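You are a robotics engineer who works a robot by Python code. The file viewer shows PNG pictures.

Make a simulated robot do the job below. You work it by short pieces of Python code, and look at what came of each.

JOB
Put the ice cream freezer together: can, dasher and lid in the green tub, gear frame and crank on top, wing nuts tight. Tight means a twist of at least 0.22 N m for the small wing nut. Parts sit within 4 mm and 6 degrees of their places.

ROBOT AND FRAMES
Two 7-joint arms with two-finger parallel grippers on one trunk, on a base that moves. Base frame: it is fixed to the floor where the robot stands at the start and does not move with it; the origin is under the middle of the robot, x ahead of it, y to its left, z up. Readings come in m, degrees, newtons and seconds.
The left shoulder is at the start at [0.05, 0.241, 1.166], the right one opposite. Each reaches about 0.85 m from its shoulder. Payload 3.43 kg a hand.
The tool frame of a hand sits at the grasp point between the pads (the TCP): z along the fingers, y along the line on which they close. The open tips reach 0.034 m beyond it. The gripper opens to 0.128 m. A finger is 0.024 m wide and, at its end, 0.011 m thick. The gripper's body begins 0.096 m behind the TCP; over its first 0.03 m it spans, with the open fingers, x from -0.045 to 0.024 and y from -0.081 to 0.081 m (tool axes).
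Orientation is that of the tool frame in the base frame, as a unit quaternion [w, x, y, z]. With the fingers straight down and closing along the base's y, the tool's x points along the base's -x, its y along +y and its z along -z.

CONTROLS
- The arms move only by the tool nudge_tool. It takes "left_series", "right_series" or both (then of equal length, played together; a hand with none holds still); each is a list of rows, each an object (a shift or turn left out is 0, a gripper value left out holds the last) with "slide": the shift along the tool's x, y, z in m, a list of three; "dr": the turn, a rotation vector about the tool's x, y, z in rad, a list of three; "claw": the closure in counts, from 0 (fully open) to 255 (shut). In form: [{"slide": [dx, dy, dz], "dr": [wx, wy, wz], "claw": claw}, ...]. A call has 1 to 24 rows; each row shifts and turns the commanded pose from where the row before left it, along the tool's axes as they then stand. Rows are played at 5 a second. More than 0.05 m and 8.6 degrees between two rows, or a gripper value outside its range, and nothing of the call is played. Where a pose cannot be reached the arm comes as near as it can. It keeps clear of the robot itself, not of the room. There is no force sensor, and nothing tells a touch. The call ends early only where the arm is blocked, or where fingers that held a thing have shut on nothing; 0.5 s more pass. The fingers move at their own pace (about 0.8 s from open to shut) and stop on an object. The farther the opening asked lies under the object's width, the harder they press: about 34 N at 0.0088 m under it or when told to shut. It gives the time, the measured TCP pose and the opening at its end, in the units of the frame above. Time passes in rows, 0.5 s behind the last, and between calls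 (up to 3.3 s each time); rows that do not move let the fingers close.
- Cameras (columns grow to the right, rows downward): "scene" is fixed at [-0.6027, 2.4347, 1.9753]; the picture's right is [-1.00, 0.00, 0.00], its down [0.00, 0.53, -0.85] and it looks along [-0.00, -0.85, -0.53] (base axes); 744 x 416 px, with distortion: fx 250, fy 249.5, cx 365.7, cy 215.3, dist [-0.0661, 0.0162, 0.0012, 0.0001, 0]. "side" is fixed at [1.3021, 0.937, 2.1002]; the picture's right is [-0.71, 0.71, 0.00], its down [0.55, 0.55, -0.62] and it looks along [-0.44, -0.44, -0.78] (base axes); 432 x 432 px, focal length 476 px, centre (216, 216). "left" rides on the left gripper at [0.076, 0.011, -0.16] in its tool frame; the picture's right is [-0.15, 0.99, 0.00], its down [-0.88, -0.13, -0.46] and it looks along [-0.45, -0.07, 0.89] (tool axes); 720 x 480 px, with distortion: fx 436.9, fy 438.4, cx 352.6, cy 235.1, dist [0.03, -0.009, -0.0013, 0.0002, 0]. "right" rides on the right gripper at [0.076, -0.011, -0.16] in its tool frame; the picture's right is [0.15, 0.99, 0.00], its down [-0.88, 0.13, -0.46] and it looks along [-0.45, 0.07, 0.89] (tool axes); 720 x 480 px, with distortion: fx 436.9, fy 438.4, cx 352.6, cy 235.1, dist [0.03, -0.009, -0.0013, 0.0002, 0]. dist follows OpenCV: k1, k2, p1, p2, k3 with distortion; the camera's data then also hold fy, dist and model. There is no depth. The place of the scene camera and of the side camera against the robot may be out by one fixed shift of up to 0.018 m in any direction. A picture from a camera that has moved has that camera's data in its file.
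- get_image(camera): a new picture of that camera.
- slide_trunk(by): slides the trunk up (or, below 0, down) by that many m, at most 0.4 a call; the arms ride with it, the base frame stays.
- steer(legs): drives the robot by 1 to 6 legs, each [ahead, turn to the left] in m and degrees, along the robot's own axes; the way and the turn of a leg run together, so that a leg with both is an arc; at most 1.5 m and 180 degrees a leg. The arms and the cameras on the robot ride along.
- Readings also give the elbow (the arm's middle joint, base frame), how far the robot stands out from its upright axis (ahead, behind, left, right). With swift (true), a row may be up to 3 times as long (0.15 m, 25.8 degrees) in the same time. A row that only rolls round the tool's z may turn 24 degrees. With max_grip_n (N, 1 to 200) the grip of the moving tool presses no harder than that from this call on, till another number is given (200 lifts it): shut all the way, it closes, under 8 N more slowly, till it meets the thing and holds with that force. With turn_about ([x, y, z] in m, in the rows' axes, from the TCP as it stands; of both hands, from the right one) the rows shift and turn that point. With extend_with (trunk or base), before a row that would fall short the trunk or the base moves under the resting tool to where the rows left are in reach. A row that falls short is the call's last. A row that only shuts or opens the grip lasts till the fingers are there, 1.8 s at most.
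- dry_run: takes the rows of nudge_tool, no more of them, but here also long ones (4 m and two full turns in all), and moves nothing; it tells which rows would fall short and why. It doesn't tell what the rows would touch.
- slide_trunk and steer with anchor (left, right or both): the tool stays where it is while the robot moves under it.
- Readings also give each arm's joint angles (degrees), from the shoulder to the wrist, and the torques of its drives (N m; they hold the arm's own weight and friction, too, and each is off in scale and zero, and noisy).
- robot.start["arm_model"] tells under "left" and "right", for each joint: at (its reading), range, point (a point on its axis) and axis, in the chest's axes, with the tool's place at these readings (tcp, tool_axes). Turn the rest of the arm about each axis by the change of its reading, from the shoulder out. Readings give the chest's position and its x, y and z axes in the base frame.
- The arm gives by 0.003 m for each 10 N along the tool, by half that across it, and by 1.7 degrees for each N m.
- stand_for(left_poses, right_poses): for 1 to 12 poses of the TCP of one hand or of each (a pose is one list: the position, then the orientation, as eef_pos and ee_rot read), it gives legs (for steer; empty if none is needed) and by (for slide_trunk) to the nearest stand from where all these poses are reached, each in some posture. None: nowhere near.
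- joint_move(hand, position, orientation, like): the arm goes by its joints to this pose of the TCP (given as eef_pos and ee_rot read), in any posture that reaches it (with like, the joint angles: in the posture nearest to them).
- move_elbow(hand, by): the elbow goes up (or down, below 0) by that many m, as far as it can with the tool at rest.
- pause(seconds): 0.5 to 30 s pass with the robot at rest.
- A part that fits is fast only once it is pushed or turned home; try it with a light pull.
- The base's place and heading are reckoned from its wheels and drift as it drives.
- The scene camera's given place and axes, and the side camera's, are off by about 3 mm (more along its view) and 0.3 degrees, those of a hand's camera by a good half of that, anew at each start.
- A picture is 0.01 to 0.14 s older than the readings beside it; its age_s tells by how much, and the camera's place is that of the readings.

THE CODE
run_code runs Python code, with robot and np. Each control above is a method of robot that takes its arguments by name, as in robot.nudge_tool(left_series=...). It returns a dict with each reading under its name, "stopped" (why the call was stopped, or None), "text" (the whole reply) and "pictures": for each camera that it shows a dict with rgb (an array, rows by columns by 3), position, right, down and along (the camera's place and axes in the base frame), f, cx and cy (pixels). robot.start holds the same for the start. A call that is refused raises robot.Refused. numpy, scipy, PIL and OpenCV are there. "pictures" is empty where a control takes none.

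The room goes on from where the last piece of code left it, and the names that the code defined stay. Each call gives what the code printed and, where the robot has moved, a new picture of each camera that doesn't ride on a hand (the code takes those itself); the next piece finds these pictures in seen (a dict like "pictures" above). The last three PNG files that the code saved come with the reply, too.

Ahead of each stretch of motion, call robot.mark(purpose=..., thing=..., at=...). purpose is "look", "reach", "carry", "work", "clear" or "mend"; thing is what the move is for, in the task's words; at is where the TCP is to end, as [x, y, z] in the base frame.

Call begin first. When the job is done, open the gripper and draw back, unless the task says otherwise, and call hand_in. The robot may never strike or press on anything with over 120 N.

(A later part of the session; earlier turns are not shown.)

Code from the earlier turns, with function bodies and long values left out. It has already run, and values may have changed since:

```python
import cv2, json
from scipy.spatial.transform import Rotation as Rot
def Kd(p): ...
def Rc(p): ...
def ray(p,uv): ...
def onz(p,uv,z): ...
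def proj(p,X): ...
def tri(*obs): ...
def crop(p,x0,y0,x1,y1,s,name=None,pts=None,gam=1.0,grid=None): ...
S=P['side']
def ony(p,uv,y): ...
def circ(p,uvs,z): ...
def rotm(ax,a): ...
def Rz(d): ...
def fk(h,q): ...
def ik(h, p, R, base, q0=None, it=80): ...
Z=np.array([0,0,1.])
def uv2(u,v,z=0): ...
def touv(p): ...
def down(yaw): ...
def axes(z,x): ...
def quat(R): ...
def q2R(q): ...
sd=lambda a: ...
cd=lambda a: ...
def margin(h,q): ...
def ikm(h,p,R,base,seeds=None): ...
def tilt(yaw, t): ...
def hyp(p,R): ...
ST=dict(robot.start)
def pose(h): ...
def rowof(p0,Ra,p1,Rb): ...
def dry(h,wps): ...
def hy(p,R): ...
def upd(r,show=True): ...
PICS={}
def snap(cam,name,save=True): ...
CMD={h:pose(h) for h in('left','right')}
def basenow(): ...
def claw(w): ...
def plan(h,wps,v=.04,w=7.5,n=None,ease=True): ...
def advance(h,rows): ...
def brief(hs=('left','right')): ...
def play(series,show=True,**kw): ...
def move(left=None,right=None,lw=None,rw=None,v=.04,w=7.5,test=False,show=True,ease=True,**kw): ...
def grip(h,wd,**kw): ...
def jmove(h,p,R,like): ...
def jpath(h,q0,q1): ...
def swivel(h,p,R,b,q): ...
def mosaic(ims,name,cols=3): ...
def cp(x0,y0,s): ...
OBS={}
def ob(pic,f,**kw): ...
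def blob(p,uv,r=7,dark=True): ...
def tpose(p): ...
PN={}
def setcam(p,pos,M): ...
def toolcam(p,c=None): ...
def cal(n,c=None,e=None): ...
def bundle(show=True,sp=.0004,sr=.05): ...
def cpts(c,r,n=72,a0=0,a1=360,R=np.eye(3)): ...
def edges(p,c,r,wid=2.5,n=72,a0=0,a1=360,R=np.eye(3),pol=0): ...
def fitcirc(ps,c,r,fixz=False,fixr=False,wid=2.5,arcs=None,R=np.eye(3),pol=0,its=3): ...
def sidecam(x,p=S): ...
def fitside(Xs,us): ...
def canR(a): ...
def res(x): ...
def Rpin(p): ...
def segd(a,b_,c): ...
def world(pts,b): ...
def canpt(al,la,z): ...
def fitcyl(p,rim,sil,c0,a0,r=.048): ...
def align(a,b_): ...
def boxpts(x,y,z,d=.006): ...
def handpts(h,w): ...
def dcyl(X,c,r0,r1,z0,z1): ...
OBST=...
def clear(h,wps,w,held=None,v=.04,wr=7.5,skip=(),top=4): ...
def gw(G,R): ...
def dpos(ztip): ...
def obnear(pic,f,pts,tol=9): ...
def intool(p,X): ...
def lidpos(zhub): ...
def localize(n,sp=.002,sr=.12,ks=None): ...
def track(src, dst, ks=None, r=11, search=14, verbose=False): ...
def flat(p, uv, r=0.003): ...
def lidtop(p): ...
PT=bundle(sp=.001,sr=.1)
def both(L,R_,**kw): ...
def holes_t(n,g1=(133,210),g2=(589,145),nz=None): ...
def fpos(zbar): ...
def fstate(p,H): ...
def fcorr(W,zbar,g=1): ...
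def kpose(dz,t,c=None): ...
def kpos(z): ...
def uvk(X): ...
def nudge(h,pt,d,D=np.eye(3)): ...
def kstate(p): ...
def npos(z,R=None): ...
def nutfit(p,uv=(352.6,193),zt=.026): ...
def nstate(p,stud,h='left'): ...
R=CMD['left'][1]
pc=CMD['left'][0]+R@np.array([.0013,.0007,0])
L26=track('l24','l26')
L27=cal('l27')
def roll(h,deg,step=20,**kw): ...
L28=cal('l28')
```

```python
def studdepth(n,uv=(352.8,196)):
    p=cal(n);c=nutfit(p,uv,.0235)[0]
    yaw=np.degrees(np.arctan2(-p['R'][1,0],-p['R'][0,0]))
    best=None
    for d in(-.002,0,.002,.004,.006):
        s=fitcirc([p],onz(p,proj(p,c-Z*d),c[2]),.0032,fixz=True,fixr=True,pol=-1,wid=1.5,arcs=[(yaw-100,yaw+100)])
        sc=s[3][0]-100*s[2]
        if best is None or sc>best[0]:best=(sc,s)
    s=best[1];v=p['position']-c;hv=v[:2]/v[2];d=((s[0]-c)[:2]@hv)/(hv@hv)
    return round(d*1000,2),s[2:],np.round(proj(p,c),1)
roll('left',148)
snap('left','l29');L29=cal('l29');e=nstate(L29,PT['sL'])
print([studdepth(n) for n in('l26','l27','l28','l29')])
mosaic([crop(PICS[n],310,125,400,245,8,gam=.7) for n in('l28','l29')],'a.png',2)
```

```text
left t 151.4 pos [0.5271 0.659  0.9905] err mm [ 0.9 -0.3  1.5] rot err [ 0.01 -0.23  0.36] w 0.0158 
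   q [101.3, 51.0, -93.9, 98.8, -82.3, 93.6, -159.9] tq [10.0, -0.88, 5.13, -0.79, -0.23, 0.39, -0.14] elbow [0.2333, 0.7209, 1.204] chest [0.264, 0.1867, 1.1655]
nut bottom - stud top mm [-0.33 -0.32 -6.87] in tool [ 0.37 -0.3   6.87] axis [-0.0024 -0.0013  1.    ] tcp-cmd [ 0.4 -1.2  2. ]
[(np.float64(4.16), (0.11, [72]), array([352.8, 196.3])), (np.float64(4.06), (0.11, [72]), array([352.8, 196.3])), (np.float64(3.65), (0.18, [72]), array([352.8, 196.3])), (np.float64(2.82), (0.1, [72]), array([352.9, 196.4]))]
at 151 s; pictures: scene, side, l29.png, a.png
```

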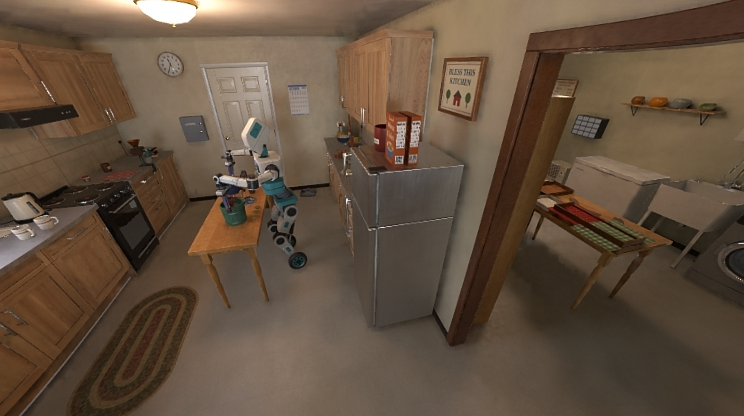

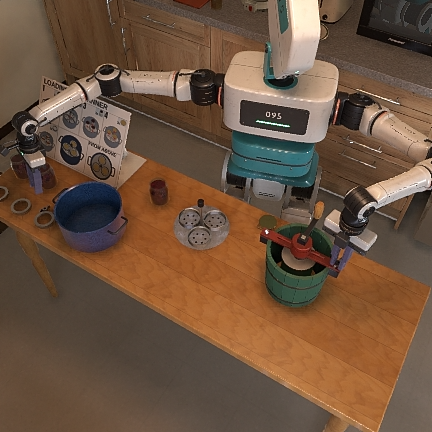

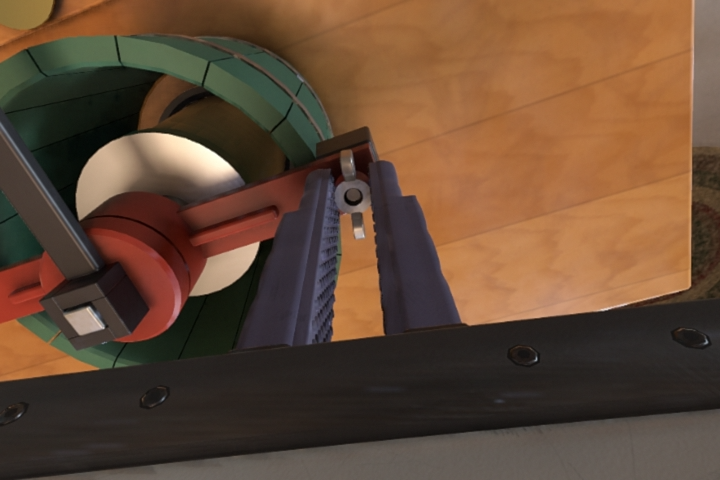

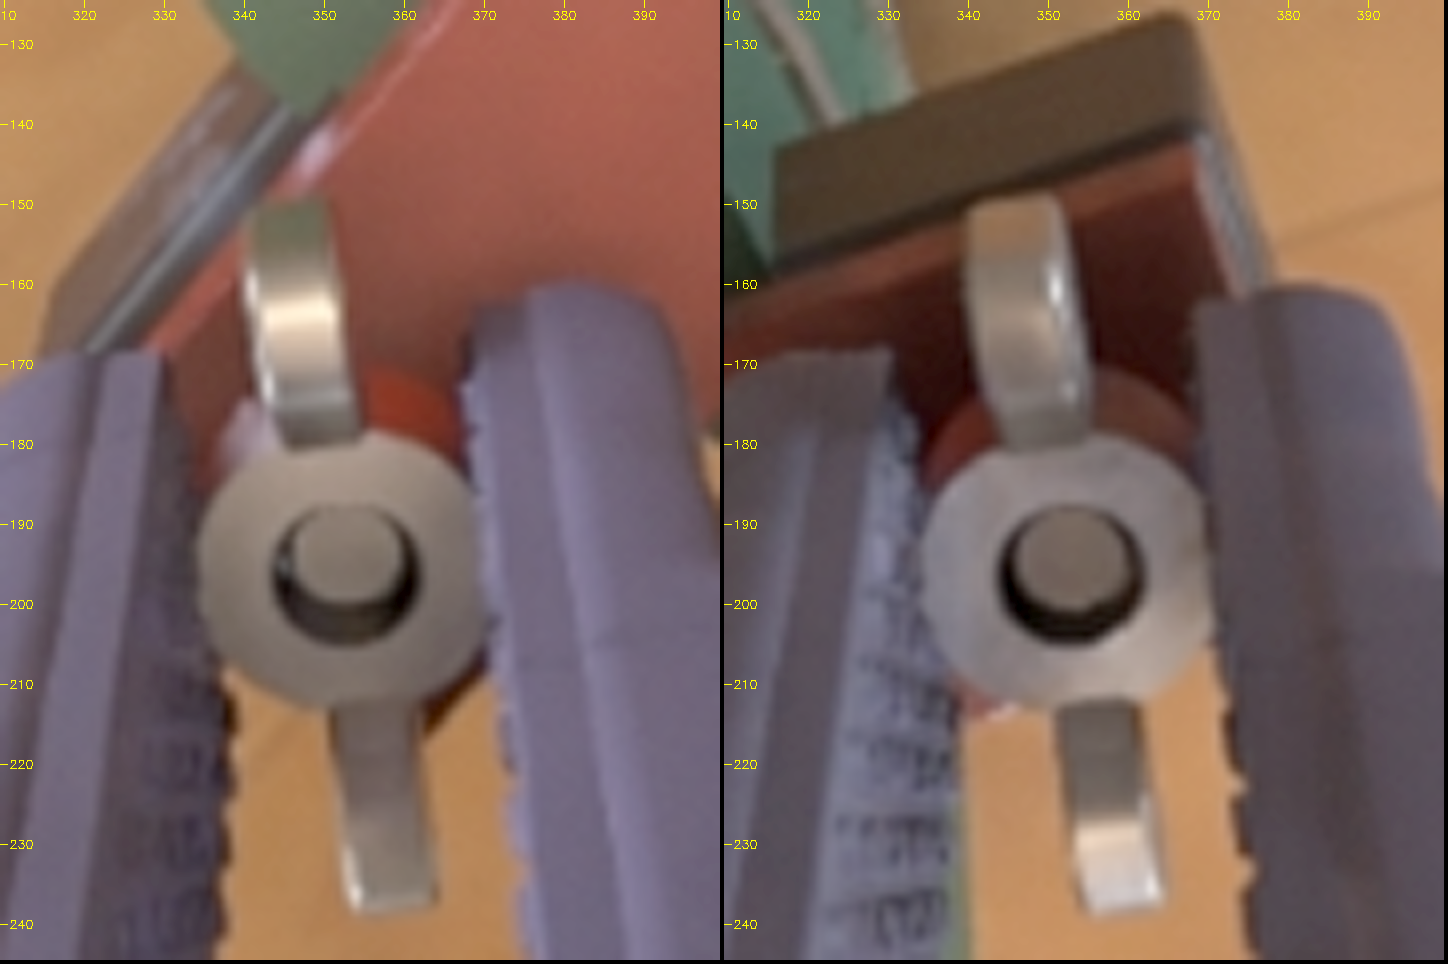

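```python
def rollrows(deg,step=23.5):
    n=int(np.ceil(abs(deg)/step));return [{'dr':[0,0,float(np.radians(deg/n))]} for _ in range(n)]
def stroke(h,back,fwd,dz0,dz1,dxy=(0,0),step=22):
    R=CMD[h][1];s0=R.T@np.array([dxy[0],dxy[1],dz0])
    rows=[{'slide':[float(a) for a in s0],'claw':claw(.052)},{},{},{}]+rollrows(-back)+[{},{'claw':255}]
    if not play({h:rows},show=False):return False
    print('regrip w',ST[h+'_gripper_width'],'tq7',ST[h+'_joint torques'][6],'q7',ST[h+'_joint angles'][6])
    return play({h:[{'slide':[0,0,dz1]}]+rollrows(fwd,step)})
stroke('left',198,198,.0042,.002)
snap('left','l30',False);L30=cal('l30');e=nstate(L30,PT['sL']);print(studdepth('l30',(352.8,194)))
mosaic([crop(PICS[n],310,125,400,245,8,gam=.7) for n in('l29','l30')],'a.png',2)
```

```text
regrip w 0.0149 tq7 -0.1 q7 37.0
left t 157.9 pos [0.5265 0.6589 0.992 ] err mm [ 0.3 -0.4  0.8] rot err [-0.13  0.34  0.36] w 0.0148 
   q [101.7, 50.7, -94.5, 98.2, -81.8, 93.6, -160.0] tq [10.94, -0.85, 6.21, -1.65, -0.89, -0.45, -0.13] elbow [0.2347, 0.7221, 1.2061] chest [0.2626, 0.1854, 1.1664]
nut bottom - stud top mm [-1.75 -0.76 -7.59] in tool [ 1.76 -0.61  7.6 ] axis [0.0061 0.0022 1.    ] tcp-cmd [-0.7 -1.5 -0.9]
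(np.float64(2.08), (0.1, [72]), array([353., 197.]))
at 158 s; pictures: scene, side, a.png
```

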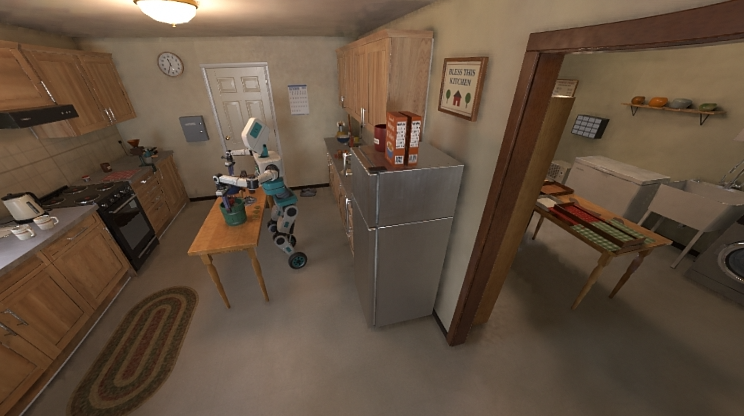

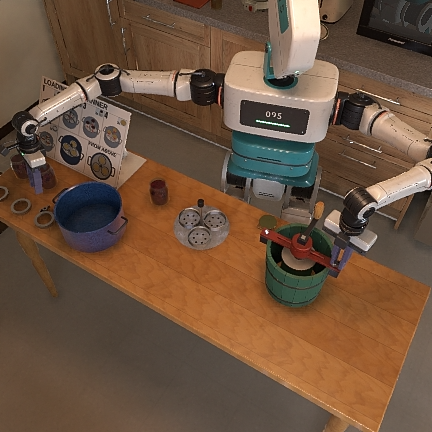

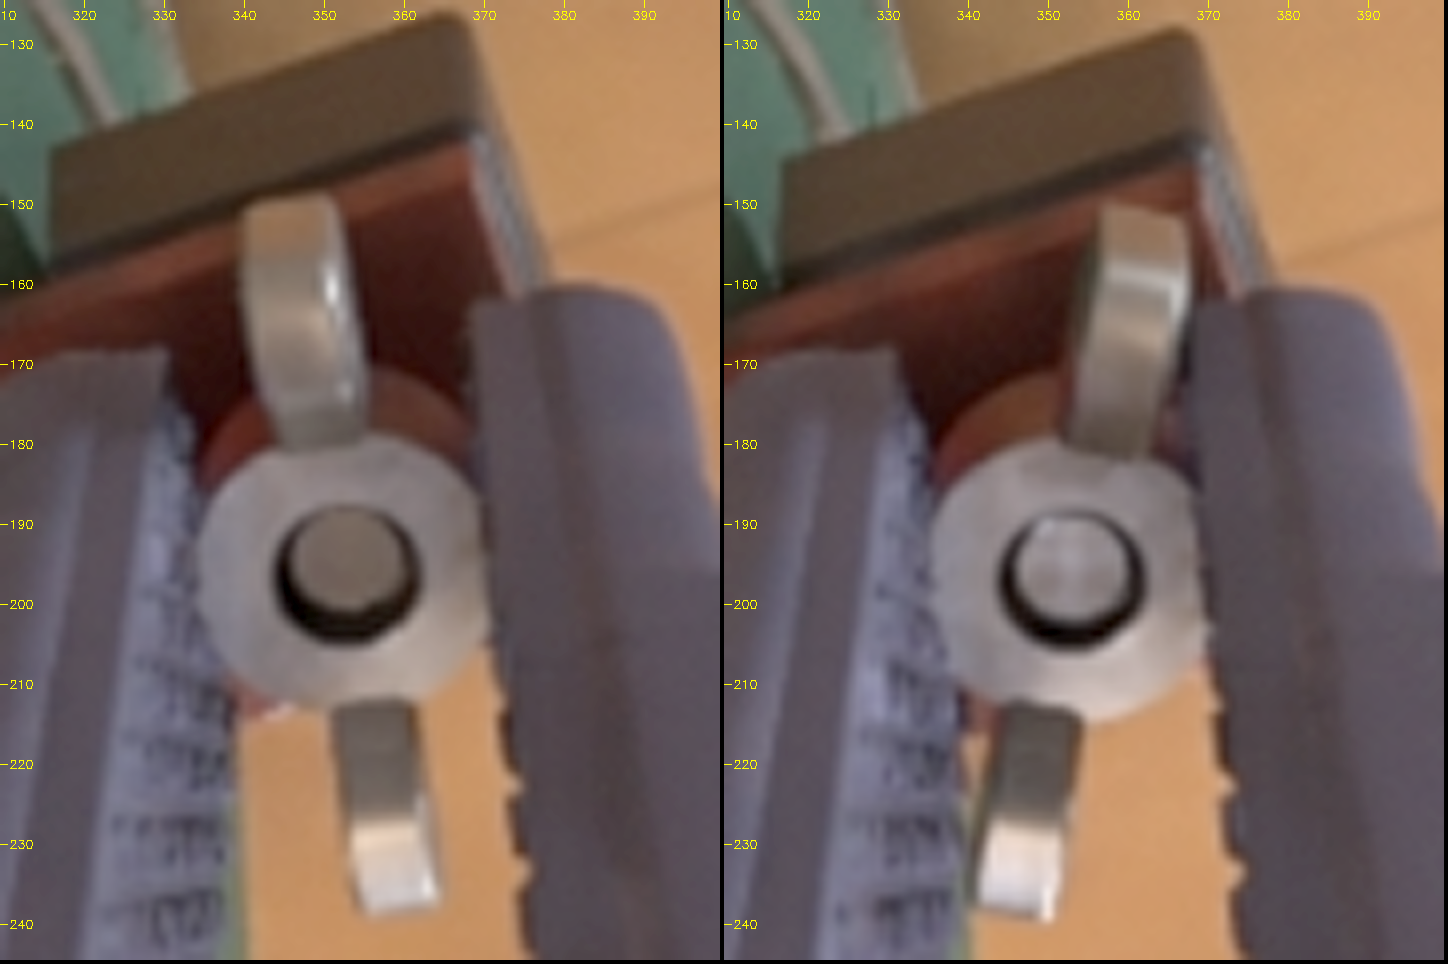

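```python
def tubshift():
    s=snap('side','tmp',False)
    return [np.round(cv2.phaseCorrelate(S['rgb'][y0:y1,x0:x1].mean(2),s['rgb'][y0:y1,x0:x1].mean(2),cv2.createHanningWindow((x1-x0,y1-y0),cv2.CV_64F))[0],2) for x0,y0,x1,y1 in[(272,278,324,312)]]
stroke('left',324,200,.0012,.0018,(-.0007,-.0002))
snap('left','l31',False);L31=cal('l31');e=nstate(L31,PT['sL']);print(studdepth('l31',(352.8,195)),tubshift())
mosaic([crop(PICS[n],310,125,400,245,8,gam=.7) for n in('l30','l31')],'a.png',2)
```

```text
regrip w 0.015 tq7 -0.06 q7 162.1
left t 165.5 pos [0.526  0.6589 0.9914] err mm [ 0.5 -0.2  0.8] rot err [ 0.05 -0.15 -0.05] w 0.0147 
   q [105.8, 50.7, -99.9, 99.0, -79.9, 90.7, -36.5] tq [11.58, -2.22, 6.68, -0.35, 0.54, 0.28, -0.03] elbow [0.2295, 0.717, 1.2199] chest [0.2632, 0.1873, 1.1651]
nut bottom - stud top mm [ 0.69 -0.02 -8.17] in tool [ 0.43 -0.5   8.18] axis [-0.0038 -0.0016  1.    ] tcp-cmd [ 1.2 -0.3 -0.9]
(np.float64(1.42), (0.18, [72]), array([352.9, 196.5])) [array([0.26, 0.04])]
at 166 s; pictures: scene, side, a.png
```

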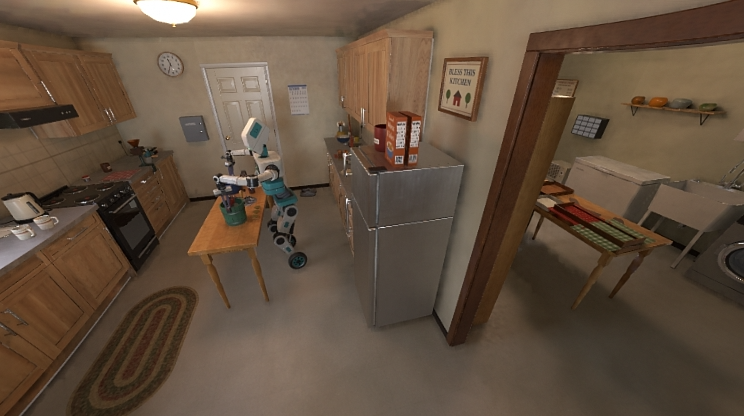

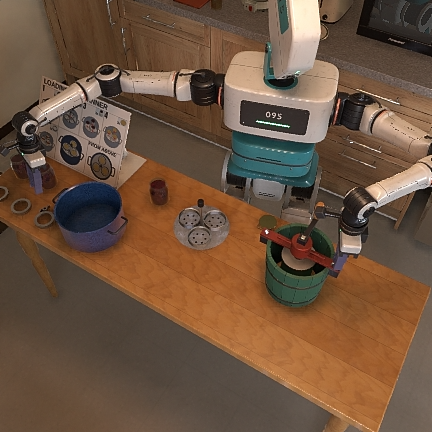

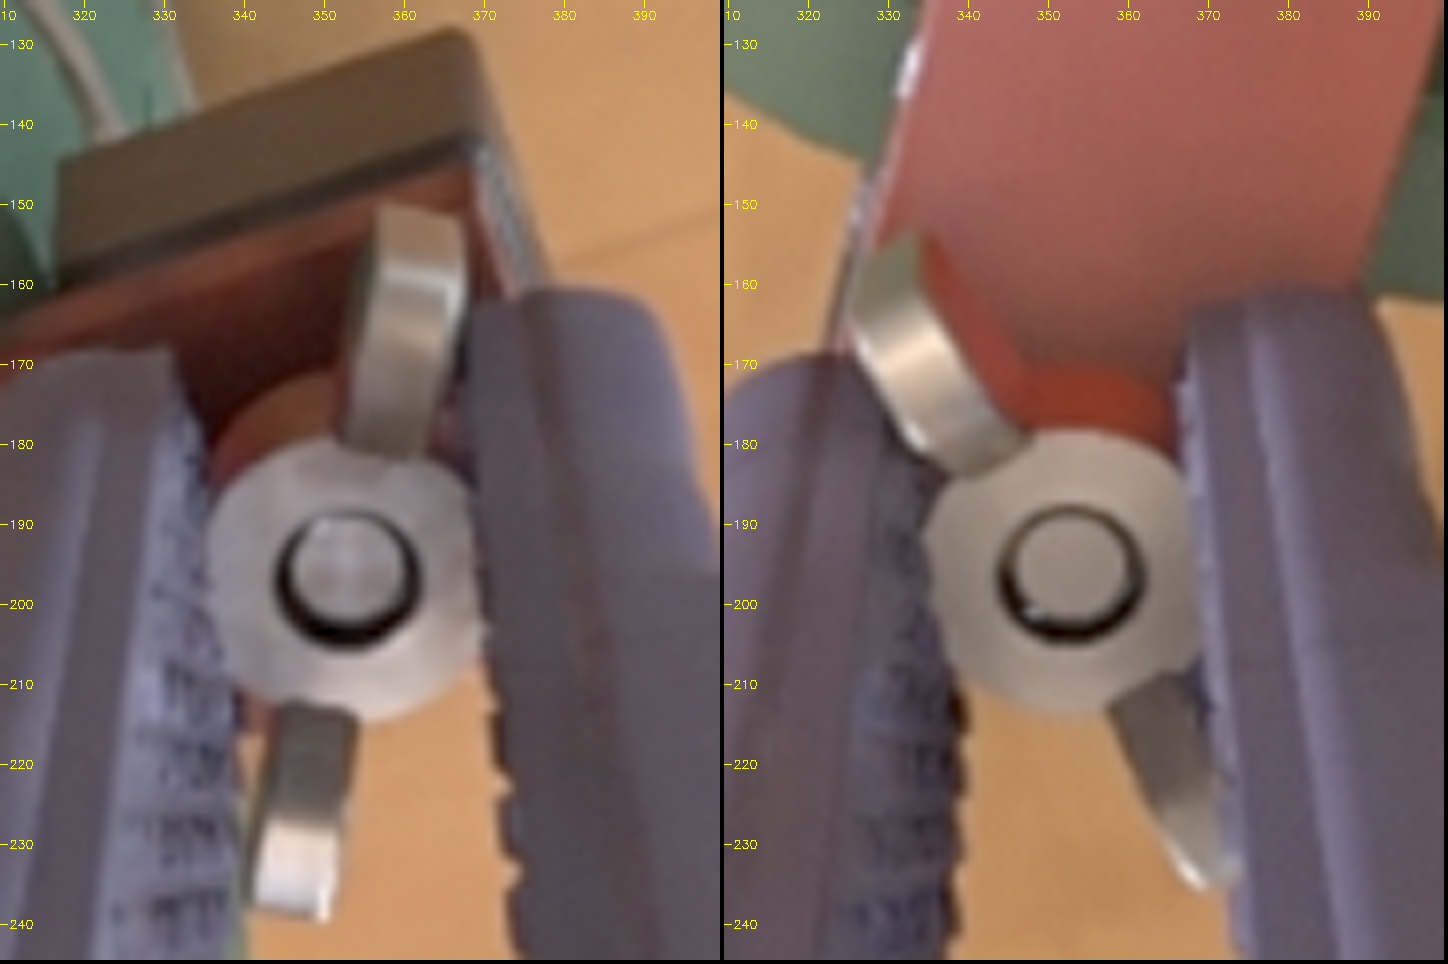

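```python
roll('left',124,22)
snap('left','l32',False);print(studdepth('l32',(352.8,195)))
if abs(ST['left_joint torques'][6])<.22:
    stroke('left',216,216,.0016,.002)
    snap('left','l33',False);L33=cal('l33');e=nstate(L33,PT['sL']);print(studdepth('l33',(352.8,195)),tubshift())
    mosaic([crop(PICS[n],310,125,400,245,8,gam=.7) for n in('l32','l33')],'a.png',2)
```

```text
left t 167.2 pos [0.5261 0.6589 0.991 ] err mm [ 0.6 -0.2  0.4] rot err [ 0.01 -0.23  0.01] w 0.0147 
   q [101.3, 51.2, -94.1, 99.0, -82.3, 93.3, -160.2] tq [12.1, 0.26, 6.47, -0.85, -0.36, 0.66, -0.11] elbow [0.2328, 0.7214, 1.2054] chest [0.2659, 0.1875, 1.1662]
(np.float64(1.22), (0.2, [72]), array([352.9, 196.5]))
regrip w 0.0154 tq7 0.0 q7 55.2
left t 173.7 pos [0.5261 0.659  0.991 ] err mm [ 0.6 -0.1  0.8] rot err [-0.11 -0.23  0.13] w 0.0148 
   q [101.4, 51.2, -94.2, 98.9, -82.2, 93.1, -160.3] tq [10.67, 0.17, 5.77, -0.17, 0.13, 0.72, -0.06] elbow [0.2303, 0.7229, 1.2062] chest [0.2657, 0.1877, 1.1665]
nut bottom - stud top mm [ 0.3   0.36 -9.05] in tool [-0.29  0.38  9.05] axis [-0.0048  0.0045  1.    ] tcp-cmd [ 1.7 -0.1 -1.3]
(np.float64(0.56), (0.06, [72]), array([352.9, 195.8])) [array([0.18, 0.06])]
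at 174 s; pictures: scene, side, a.png
```

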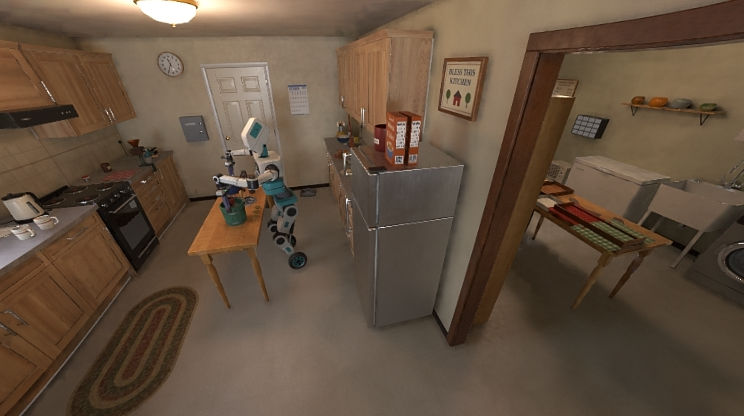

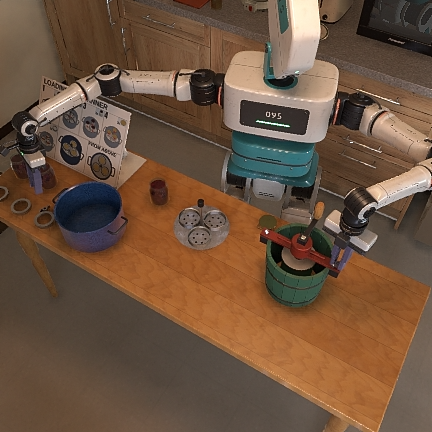

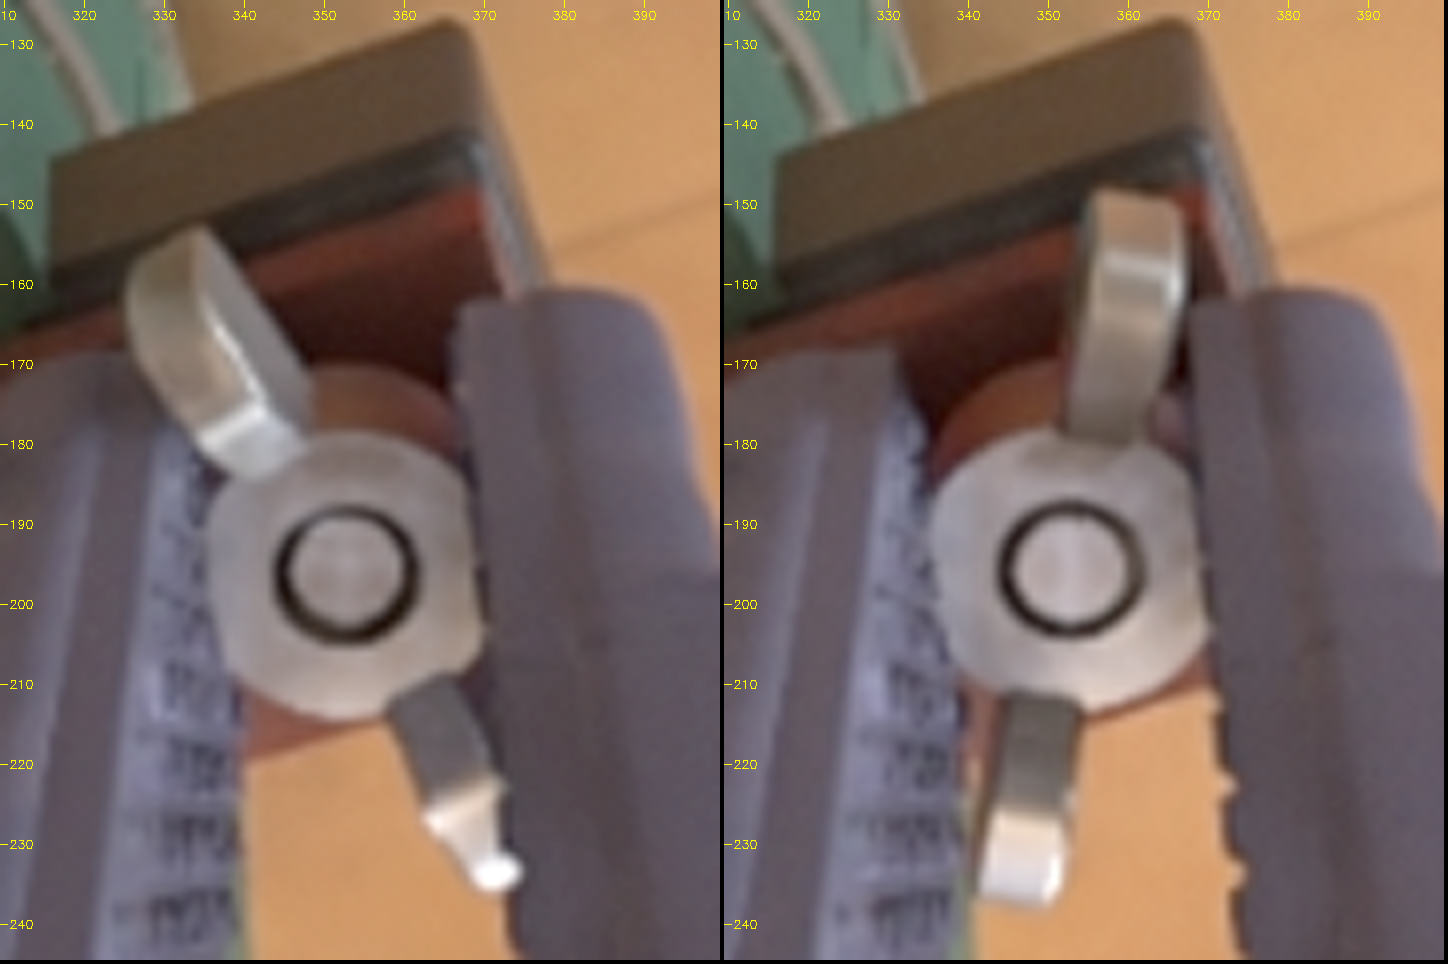

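```python
def regrip(h,back,dz0,dxy=(0,0),**kw):
    R=CMD[h][1];s0=R.T@np.array([dxy[0],dxy[1],dz0])
    rows=[{'slide':[float(a) for a in s0],'claw':claw(.0445)},{},{}]+rollrows(-back)+[{},{'claw':255}]
    ok=play({h:rows},show=False,**kw)
    print('regrip w',ST[h+'_gripper_width'],'tq7',ST[h+'_joint torques'][6],'q7',ST[h+'_joint angles'][6]);return ok
TOT={'left':1056,'right':0}
def turn(h,parts,dz=0,lim=.22):
    for i,a in enumerate(parts):
        rows=([{'slide':[0,0,dz]}] if i==0 and dz else [])+rollrows(a,22)
        ok=play({h:rows},show=False);TOT[h]+=a;n='%s_t%d'%(h[0],TOT[h]);snap(h,n,False)
        p,R=pose(h)
        try: sdp=studdepth(n,NUV[h])
        except Exception as ex: sdp=None
        print(TOT[h],'tq',ST[h+'_joint torques'],'w',ST[h+'_gripper_width'],'yaw lag',round(np.degrees(Rot.from_matrix(R@CMD[h][1].T).as_rotvec()[2]),2),'q7',ST[h+'_joint angles'][6],sdp)
        if not ok or abs(ST[h+'_joint torques'][6])>lim:return n,True
    return n,False
NUV={'left':(352.8,195)}
regrip('left',324,.0012,max_grip_n=20)
n,t=turn('left',[132,110,82],.002)
mosaic([crop(PICS[k],310,125,400,245,8,gam=.7) for k in('l33',n)],'a.png',2);print(tubshift())
```

```text
regrip w 0.0154 tq7 -0.03 q7 161.9
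1188 tq [10.47, -0.55, 5.69, -0.86, -0.09, 0.42, -0.18] w 0.0153 yaw lag 0.1 q7 31.4 (np.float64(0.48), (0.08, [72]), array([353.1, 196.8]))
1298 tq [11.07, -0.43, 5.93, -1.79, -0.44, 0.65, -0.12] w 0.0154 yaw lag 0.11 q7 -78.5 (np.float64(0.07), (0.02, [72]), array([353. , 196.7]))
1380 tq [11.1, -1.67, 6.53, -0.89, -0.3, -0.26, -0.11] w 0.0153 yaw lag -0.1 q7 -160.4 (np.float64(-0.04), (0.07, [72]), array([353.1, 196.8]))
[array([0.14, 0.07])]
at 184 s; pictures: scene, side, a.png
```

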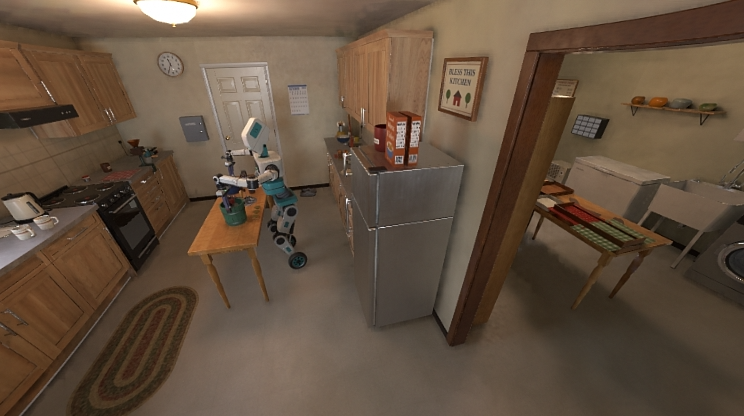

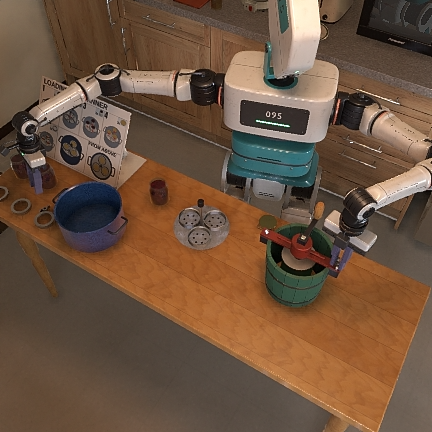

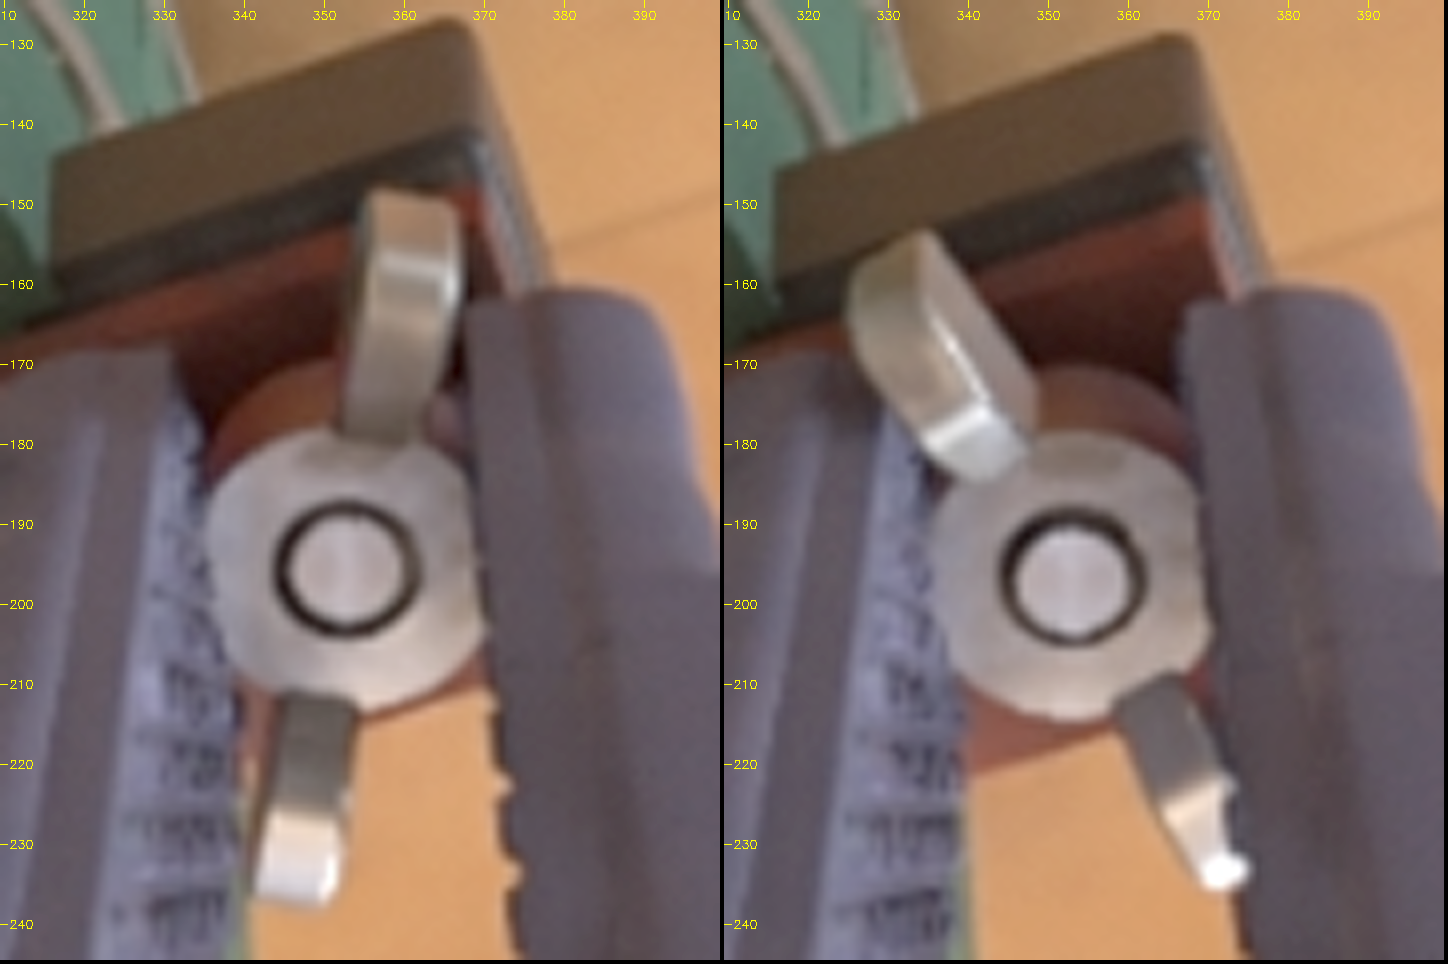

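```python
import inspect
robot.mark(purpose='work',thing='left wing nut',at=[float(a) for a in CMD['left'][0]])
regrip('left',216,.0014)
n,f=turn('left',[110,53,53],dz=.002)
print(n,f,CMD['left'][0],tubshift())
crop(PICS[n],250,110,460,290,4,'a.png')
```

```text
regrip w 0.0155 tq7 -0.01 q7 55.0
1490 tq [11.32, -2.5, 6.15, 0.06, 0.5, 0.08, -0.26] w 0.0151 yaw lag 0.46 q7 -54.0 (np.float64(-0.39), (0.11, [72]), array([352.6, 195.4]))
l_t1490 True [0.5255 0.6591 0.9888] [array([0.07, 0.02])]
at 190 s; pictures: scene, side, a.png
```

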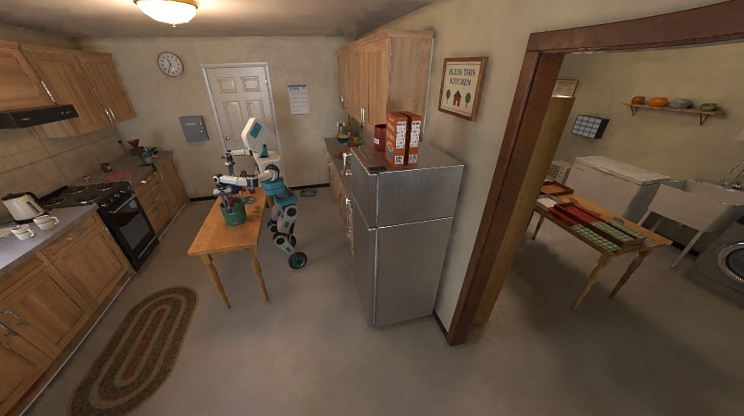

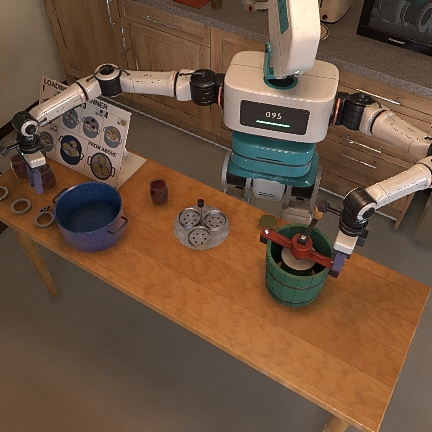

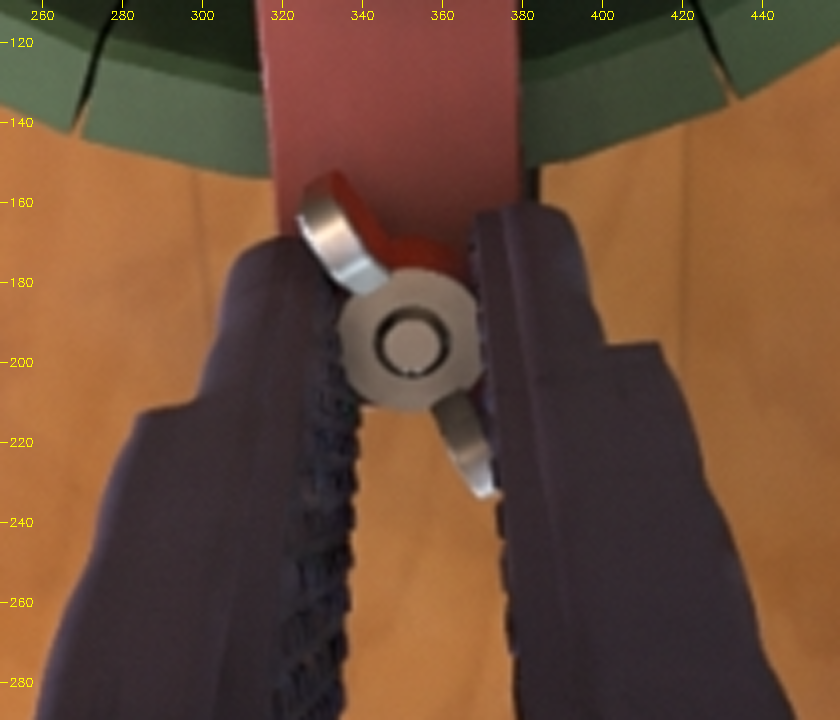

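```python
ks=[k for k in PICS if k.startswith('l_t')];print(ks)
from PIL import Image
ims=[np.array(Image.fromarray(PICS[k]['rgb'][140:250,300:405].astype(np.uint8)).resize((315,330),Image.BICUBIC)) for k in ks[-8:]]
while len(ims)<8: ims.append(ims[0]*0)
Image.fromarray(np.vstack([np.hstack(ims[:4]),np.hstack(ims[4:])])).save('a.png')
for i in range(3):
    r=robot.get_image(camera='left'); print(r.get('left_joint torques'),r.get('time'))
```

```text
['l_t1188', 'l_t1298', 'l_t1380', 'l_t1490']
None None
None None
None None
at 190 s; pictures: a.png
```

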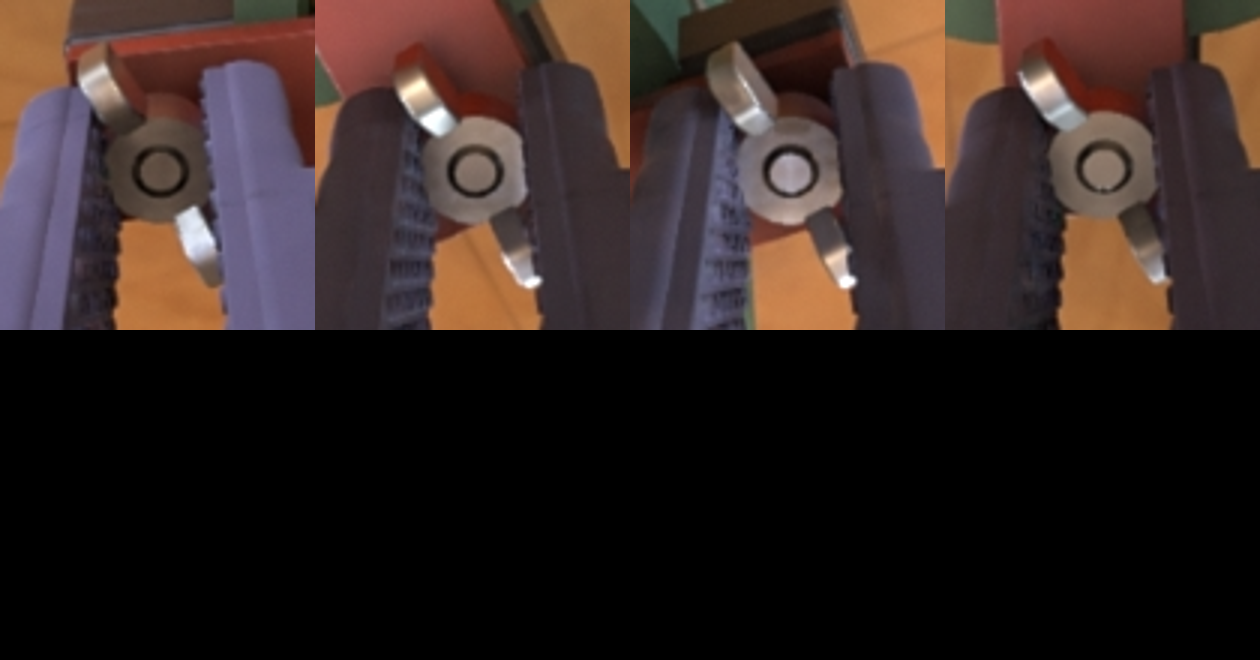

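```python
n,f=turn('left',[8,6,6],lim=.45)
ks=[k for k in PICS if k.startswith('l_t')]
def strip(ks,f='a.png',box=(300,140,405,250)):
    ims=[np.array(Image.fromarray(PICS[k]['rgb'][box[1]:box[3],box[0]:box[2]].astype(np.uint8)).resize((315,330),Image.BICUBIC)) for k in ks]
    Image.fromarray(np.hstack(ims)).save(f)
strip(ks[-4:]);print(tubshift())
```

```text
1498 tq [11.63, -1.63, 6.44, 0.19, 0.59, -0.06, -0.32] w 0.0151 yaw lag 0.43 q7 -61.9 (np.float64(-0.28), (0.1, [72]), array([352.5, 195.5]))
1504 tq [11.71, -2.63, 7.0, -0.2, 0.68, 0.2, -0.53] w 0.0151 yaw lag 0.57 q7 -67.7 (np.float64(-0.26), (0.11, [72]), array([352.5, 195.6]))
[array([ 0.13, -0.03])]
at 191 s; pictures: scene, side, a.png
```

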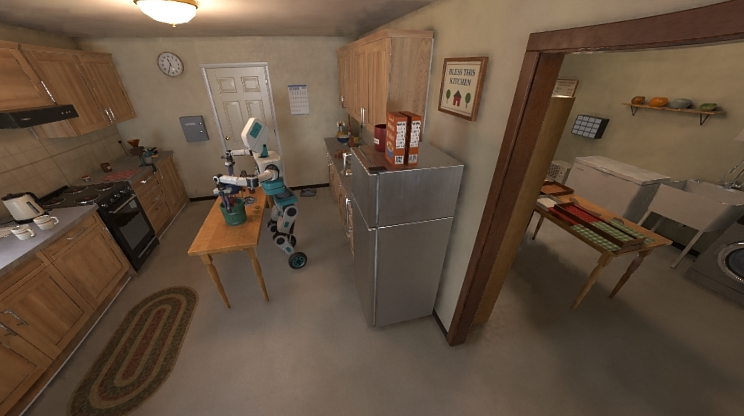

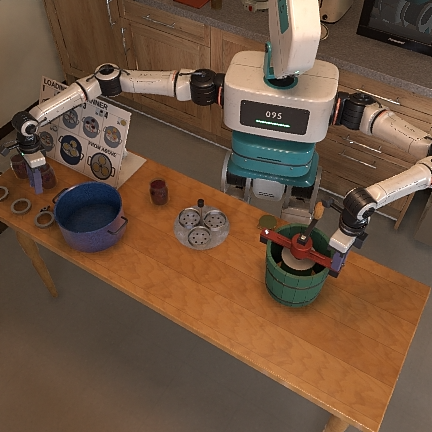

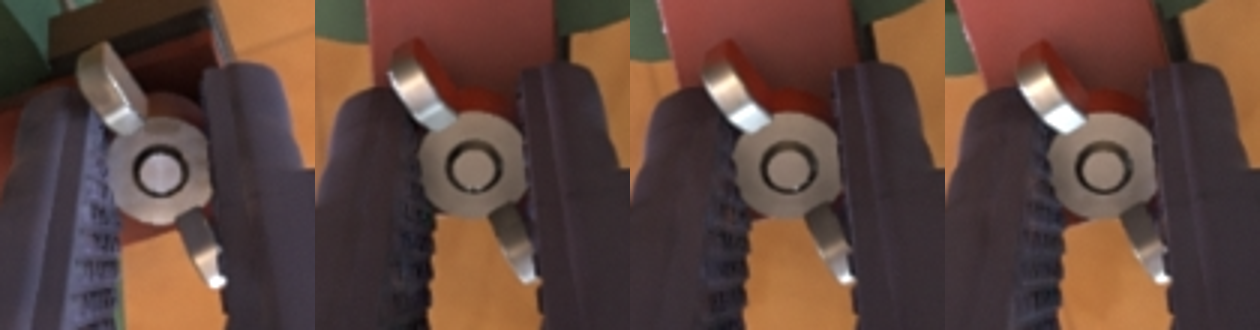

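```python
for i in range(3):
    r=upd(robot.pause(seconds=.5),False);p,R=pose('left')
    print(ST['left_joint torques'],ST['left_gripper_width'],round(np.degrees(Rot.from_matrix(R@CMD['left'][1].T).as_rotvec()[2]),2),ST['right_joint torques'])
```

```text
[12.09, -2.19, 7.09, 0.07, 0.79, -0.12, -0.4] 0.0151 0.49 [6.32, 2.54, 6.25, 0.38, 0.06, -0.3, 0.08]
[12.21, -2.34, 7.11, 0.09, 0.71, -0.06, -0.36] 0.0151 0.32 [5.88, 2.87, 6.09, 0.21, 0.01, -0.25, 0.01]
[12.38, -2.46, 7.01, 0.28, 0.68, -0.12, -0.26] 0.0151 0.32 [6.4, 2.68, 6.5, 0.3, -0.02, -0.35, 0.04]
at 193 s; pictures: scene, side
```

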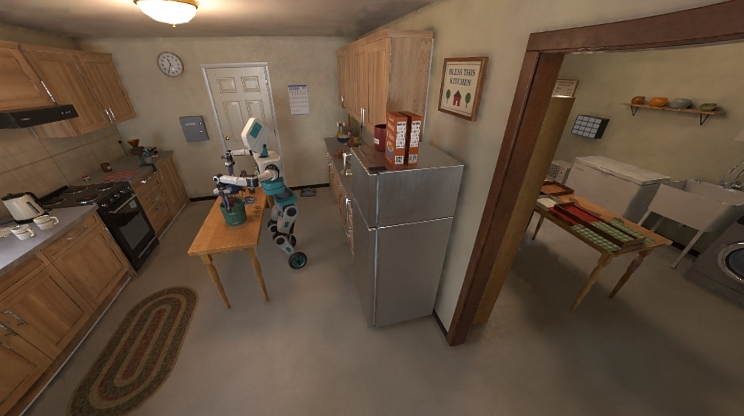

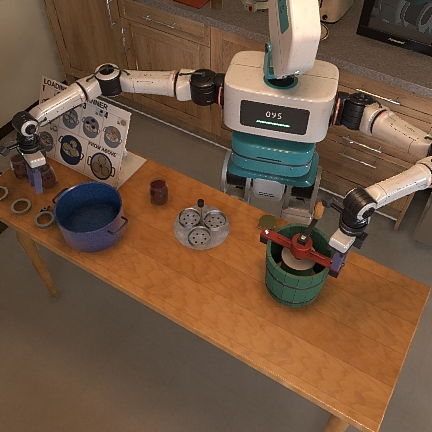

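```python
n,f=turn('left',[8,8],lim=.6)
ks=[k for k in PICS if k.startswith('l_t')]
strip(ks[-4:]);print(tubshift())
```

```text
1512 tq [11.44, -2.76, 7.23, -0.17, 0.77, -0.04, -0.64] w 0.0157 yaw lag 1.19 q7 -75.4 (np.float64(-0.29), (0.09, [72]), array([352.4, 195.8]))
[array([0.21, 0.06])]
at 193 s; pictures: scene, side, a.png
```

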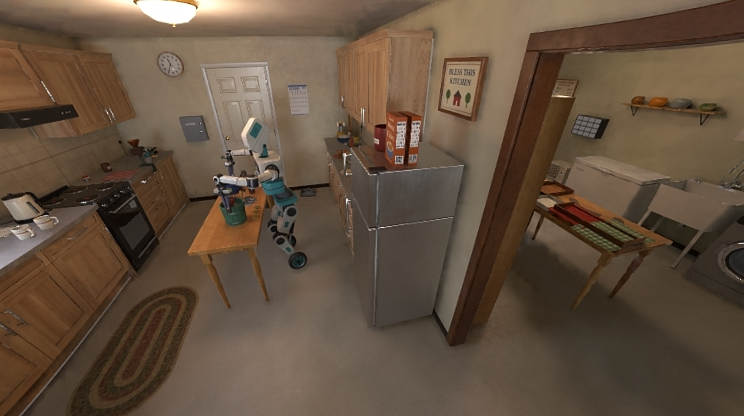

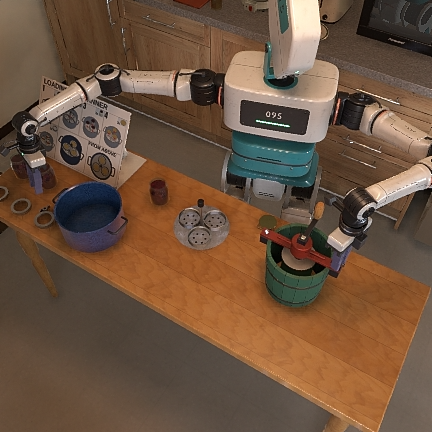

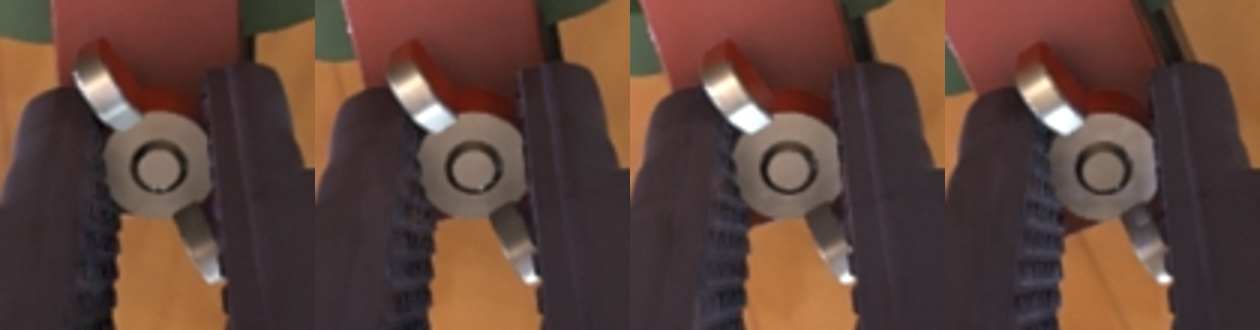

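```python
snap('right','r40',True)
p=cal('r40');print(p['tcp'],p['position'])
crop(PICS['r40'],220,50,430,230,5,'a.png')
print(OBST)
```

```text
[ 0.9658 -0.2638  0.9068] [ 1.0163 -0.2562  1.077 ]
{'tub': (array([0.556 , 0.5498, 0.    ]), 0.085, 0.1, 0.755, 0.945), 'earR': (array([0.5847, 0.4418, 0.9648]), 0, 0.021, 0.911, 0.945), 'earL': (array([0.5274, 0.6583, 0.9638]), 0, 0.021, 0.911, 0.945), 'sR': (array([0.5847, 0.4418, 0.9648]), 0, 0.004, 0.94, 0.965), 'sL': (array([0.5274, 0.6583, 0.9638]), 0, 0.004, 0.94, 0.965), 'can': (array([0.556 , 0.5498, 0.    ]), 0.045, 0.048, 0.776, 0.914), 'knob': ([0.613, 0.181], 0, 0.014, 0.755, 0.91), 'rack': ([0.612, 0.18], 0, 0.095, 0.755, 0.785), 'table': ([0.6, 0.3], 0, 1, 0.7, 0.755), 'pot': ([0.888, -0.075], 0, 0.12, 0.755, 0.885), 'lid': (array([0.5553, 0.5503, 0.    ]), 0, 0.052, 0.9, 0.92), 'jar': ([0.638, -0.015], 0, 0.036, 0.755, 0.852), 'housing': (array([0.5553, 0.5503, 0.    ]), 0, 0.03, 0.94, 0.986), 'drive': (array([0.5553, 0.5503, 0.    ]), 0, 0.019, 0.98, 1.007), 'handle': (array([0.4586, 0.5236, 0.    ]), 0, 0.012, 0.99, 1.056), 'pothandle': ([0.925, -0.2], 0, 0.035, 0.85, 0.87)}
at 193 s; pictures: r40.png, a.png
```

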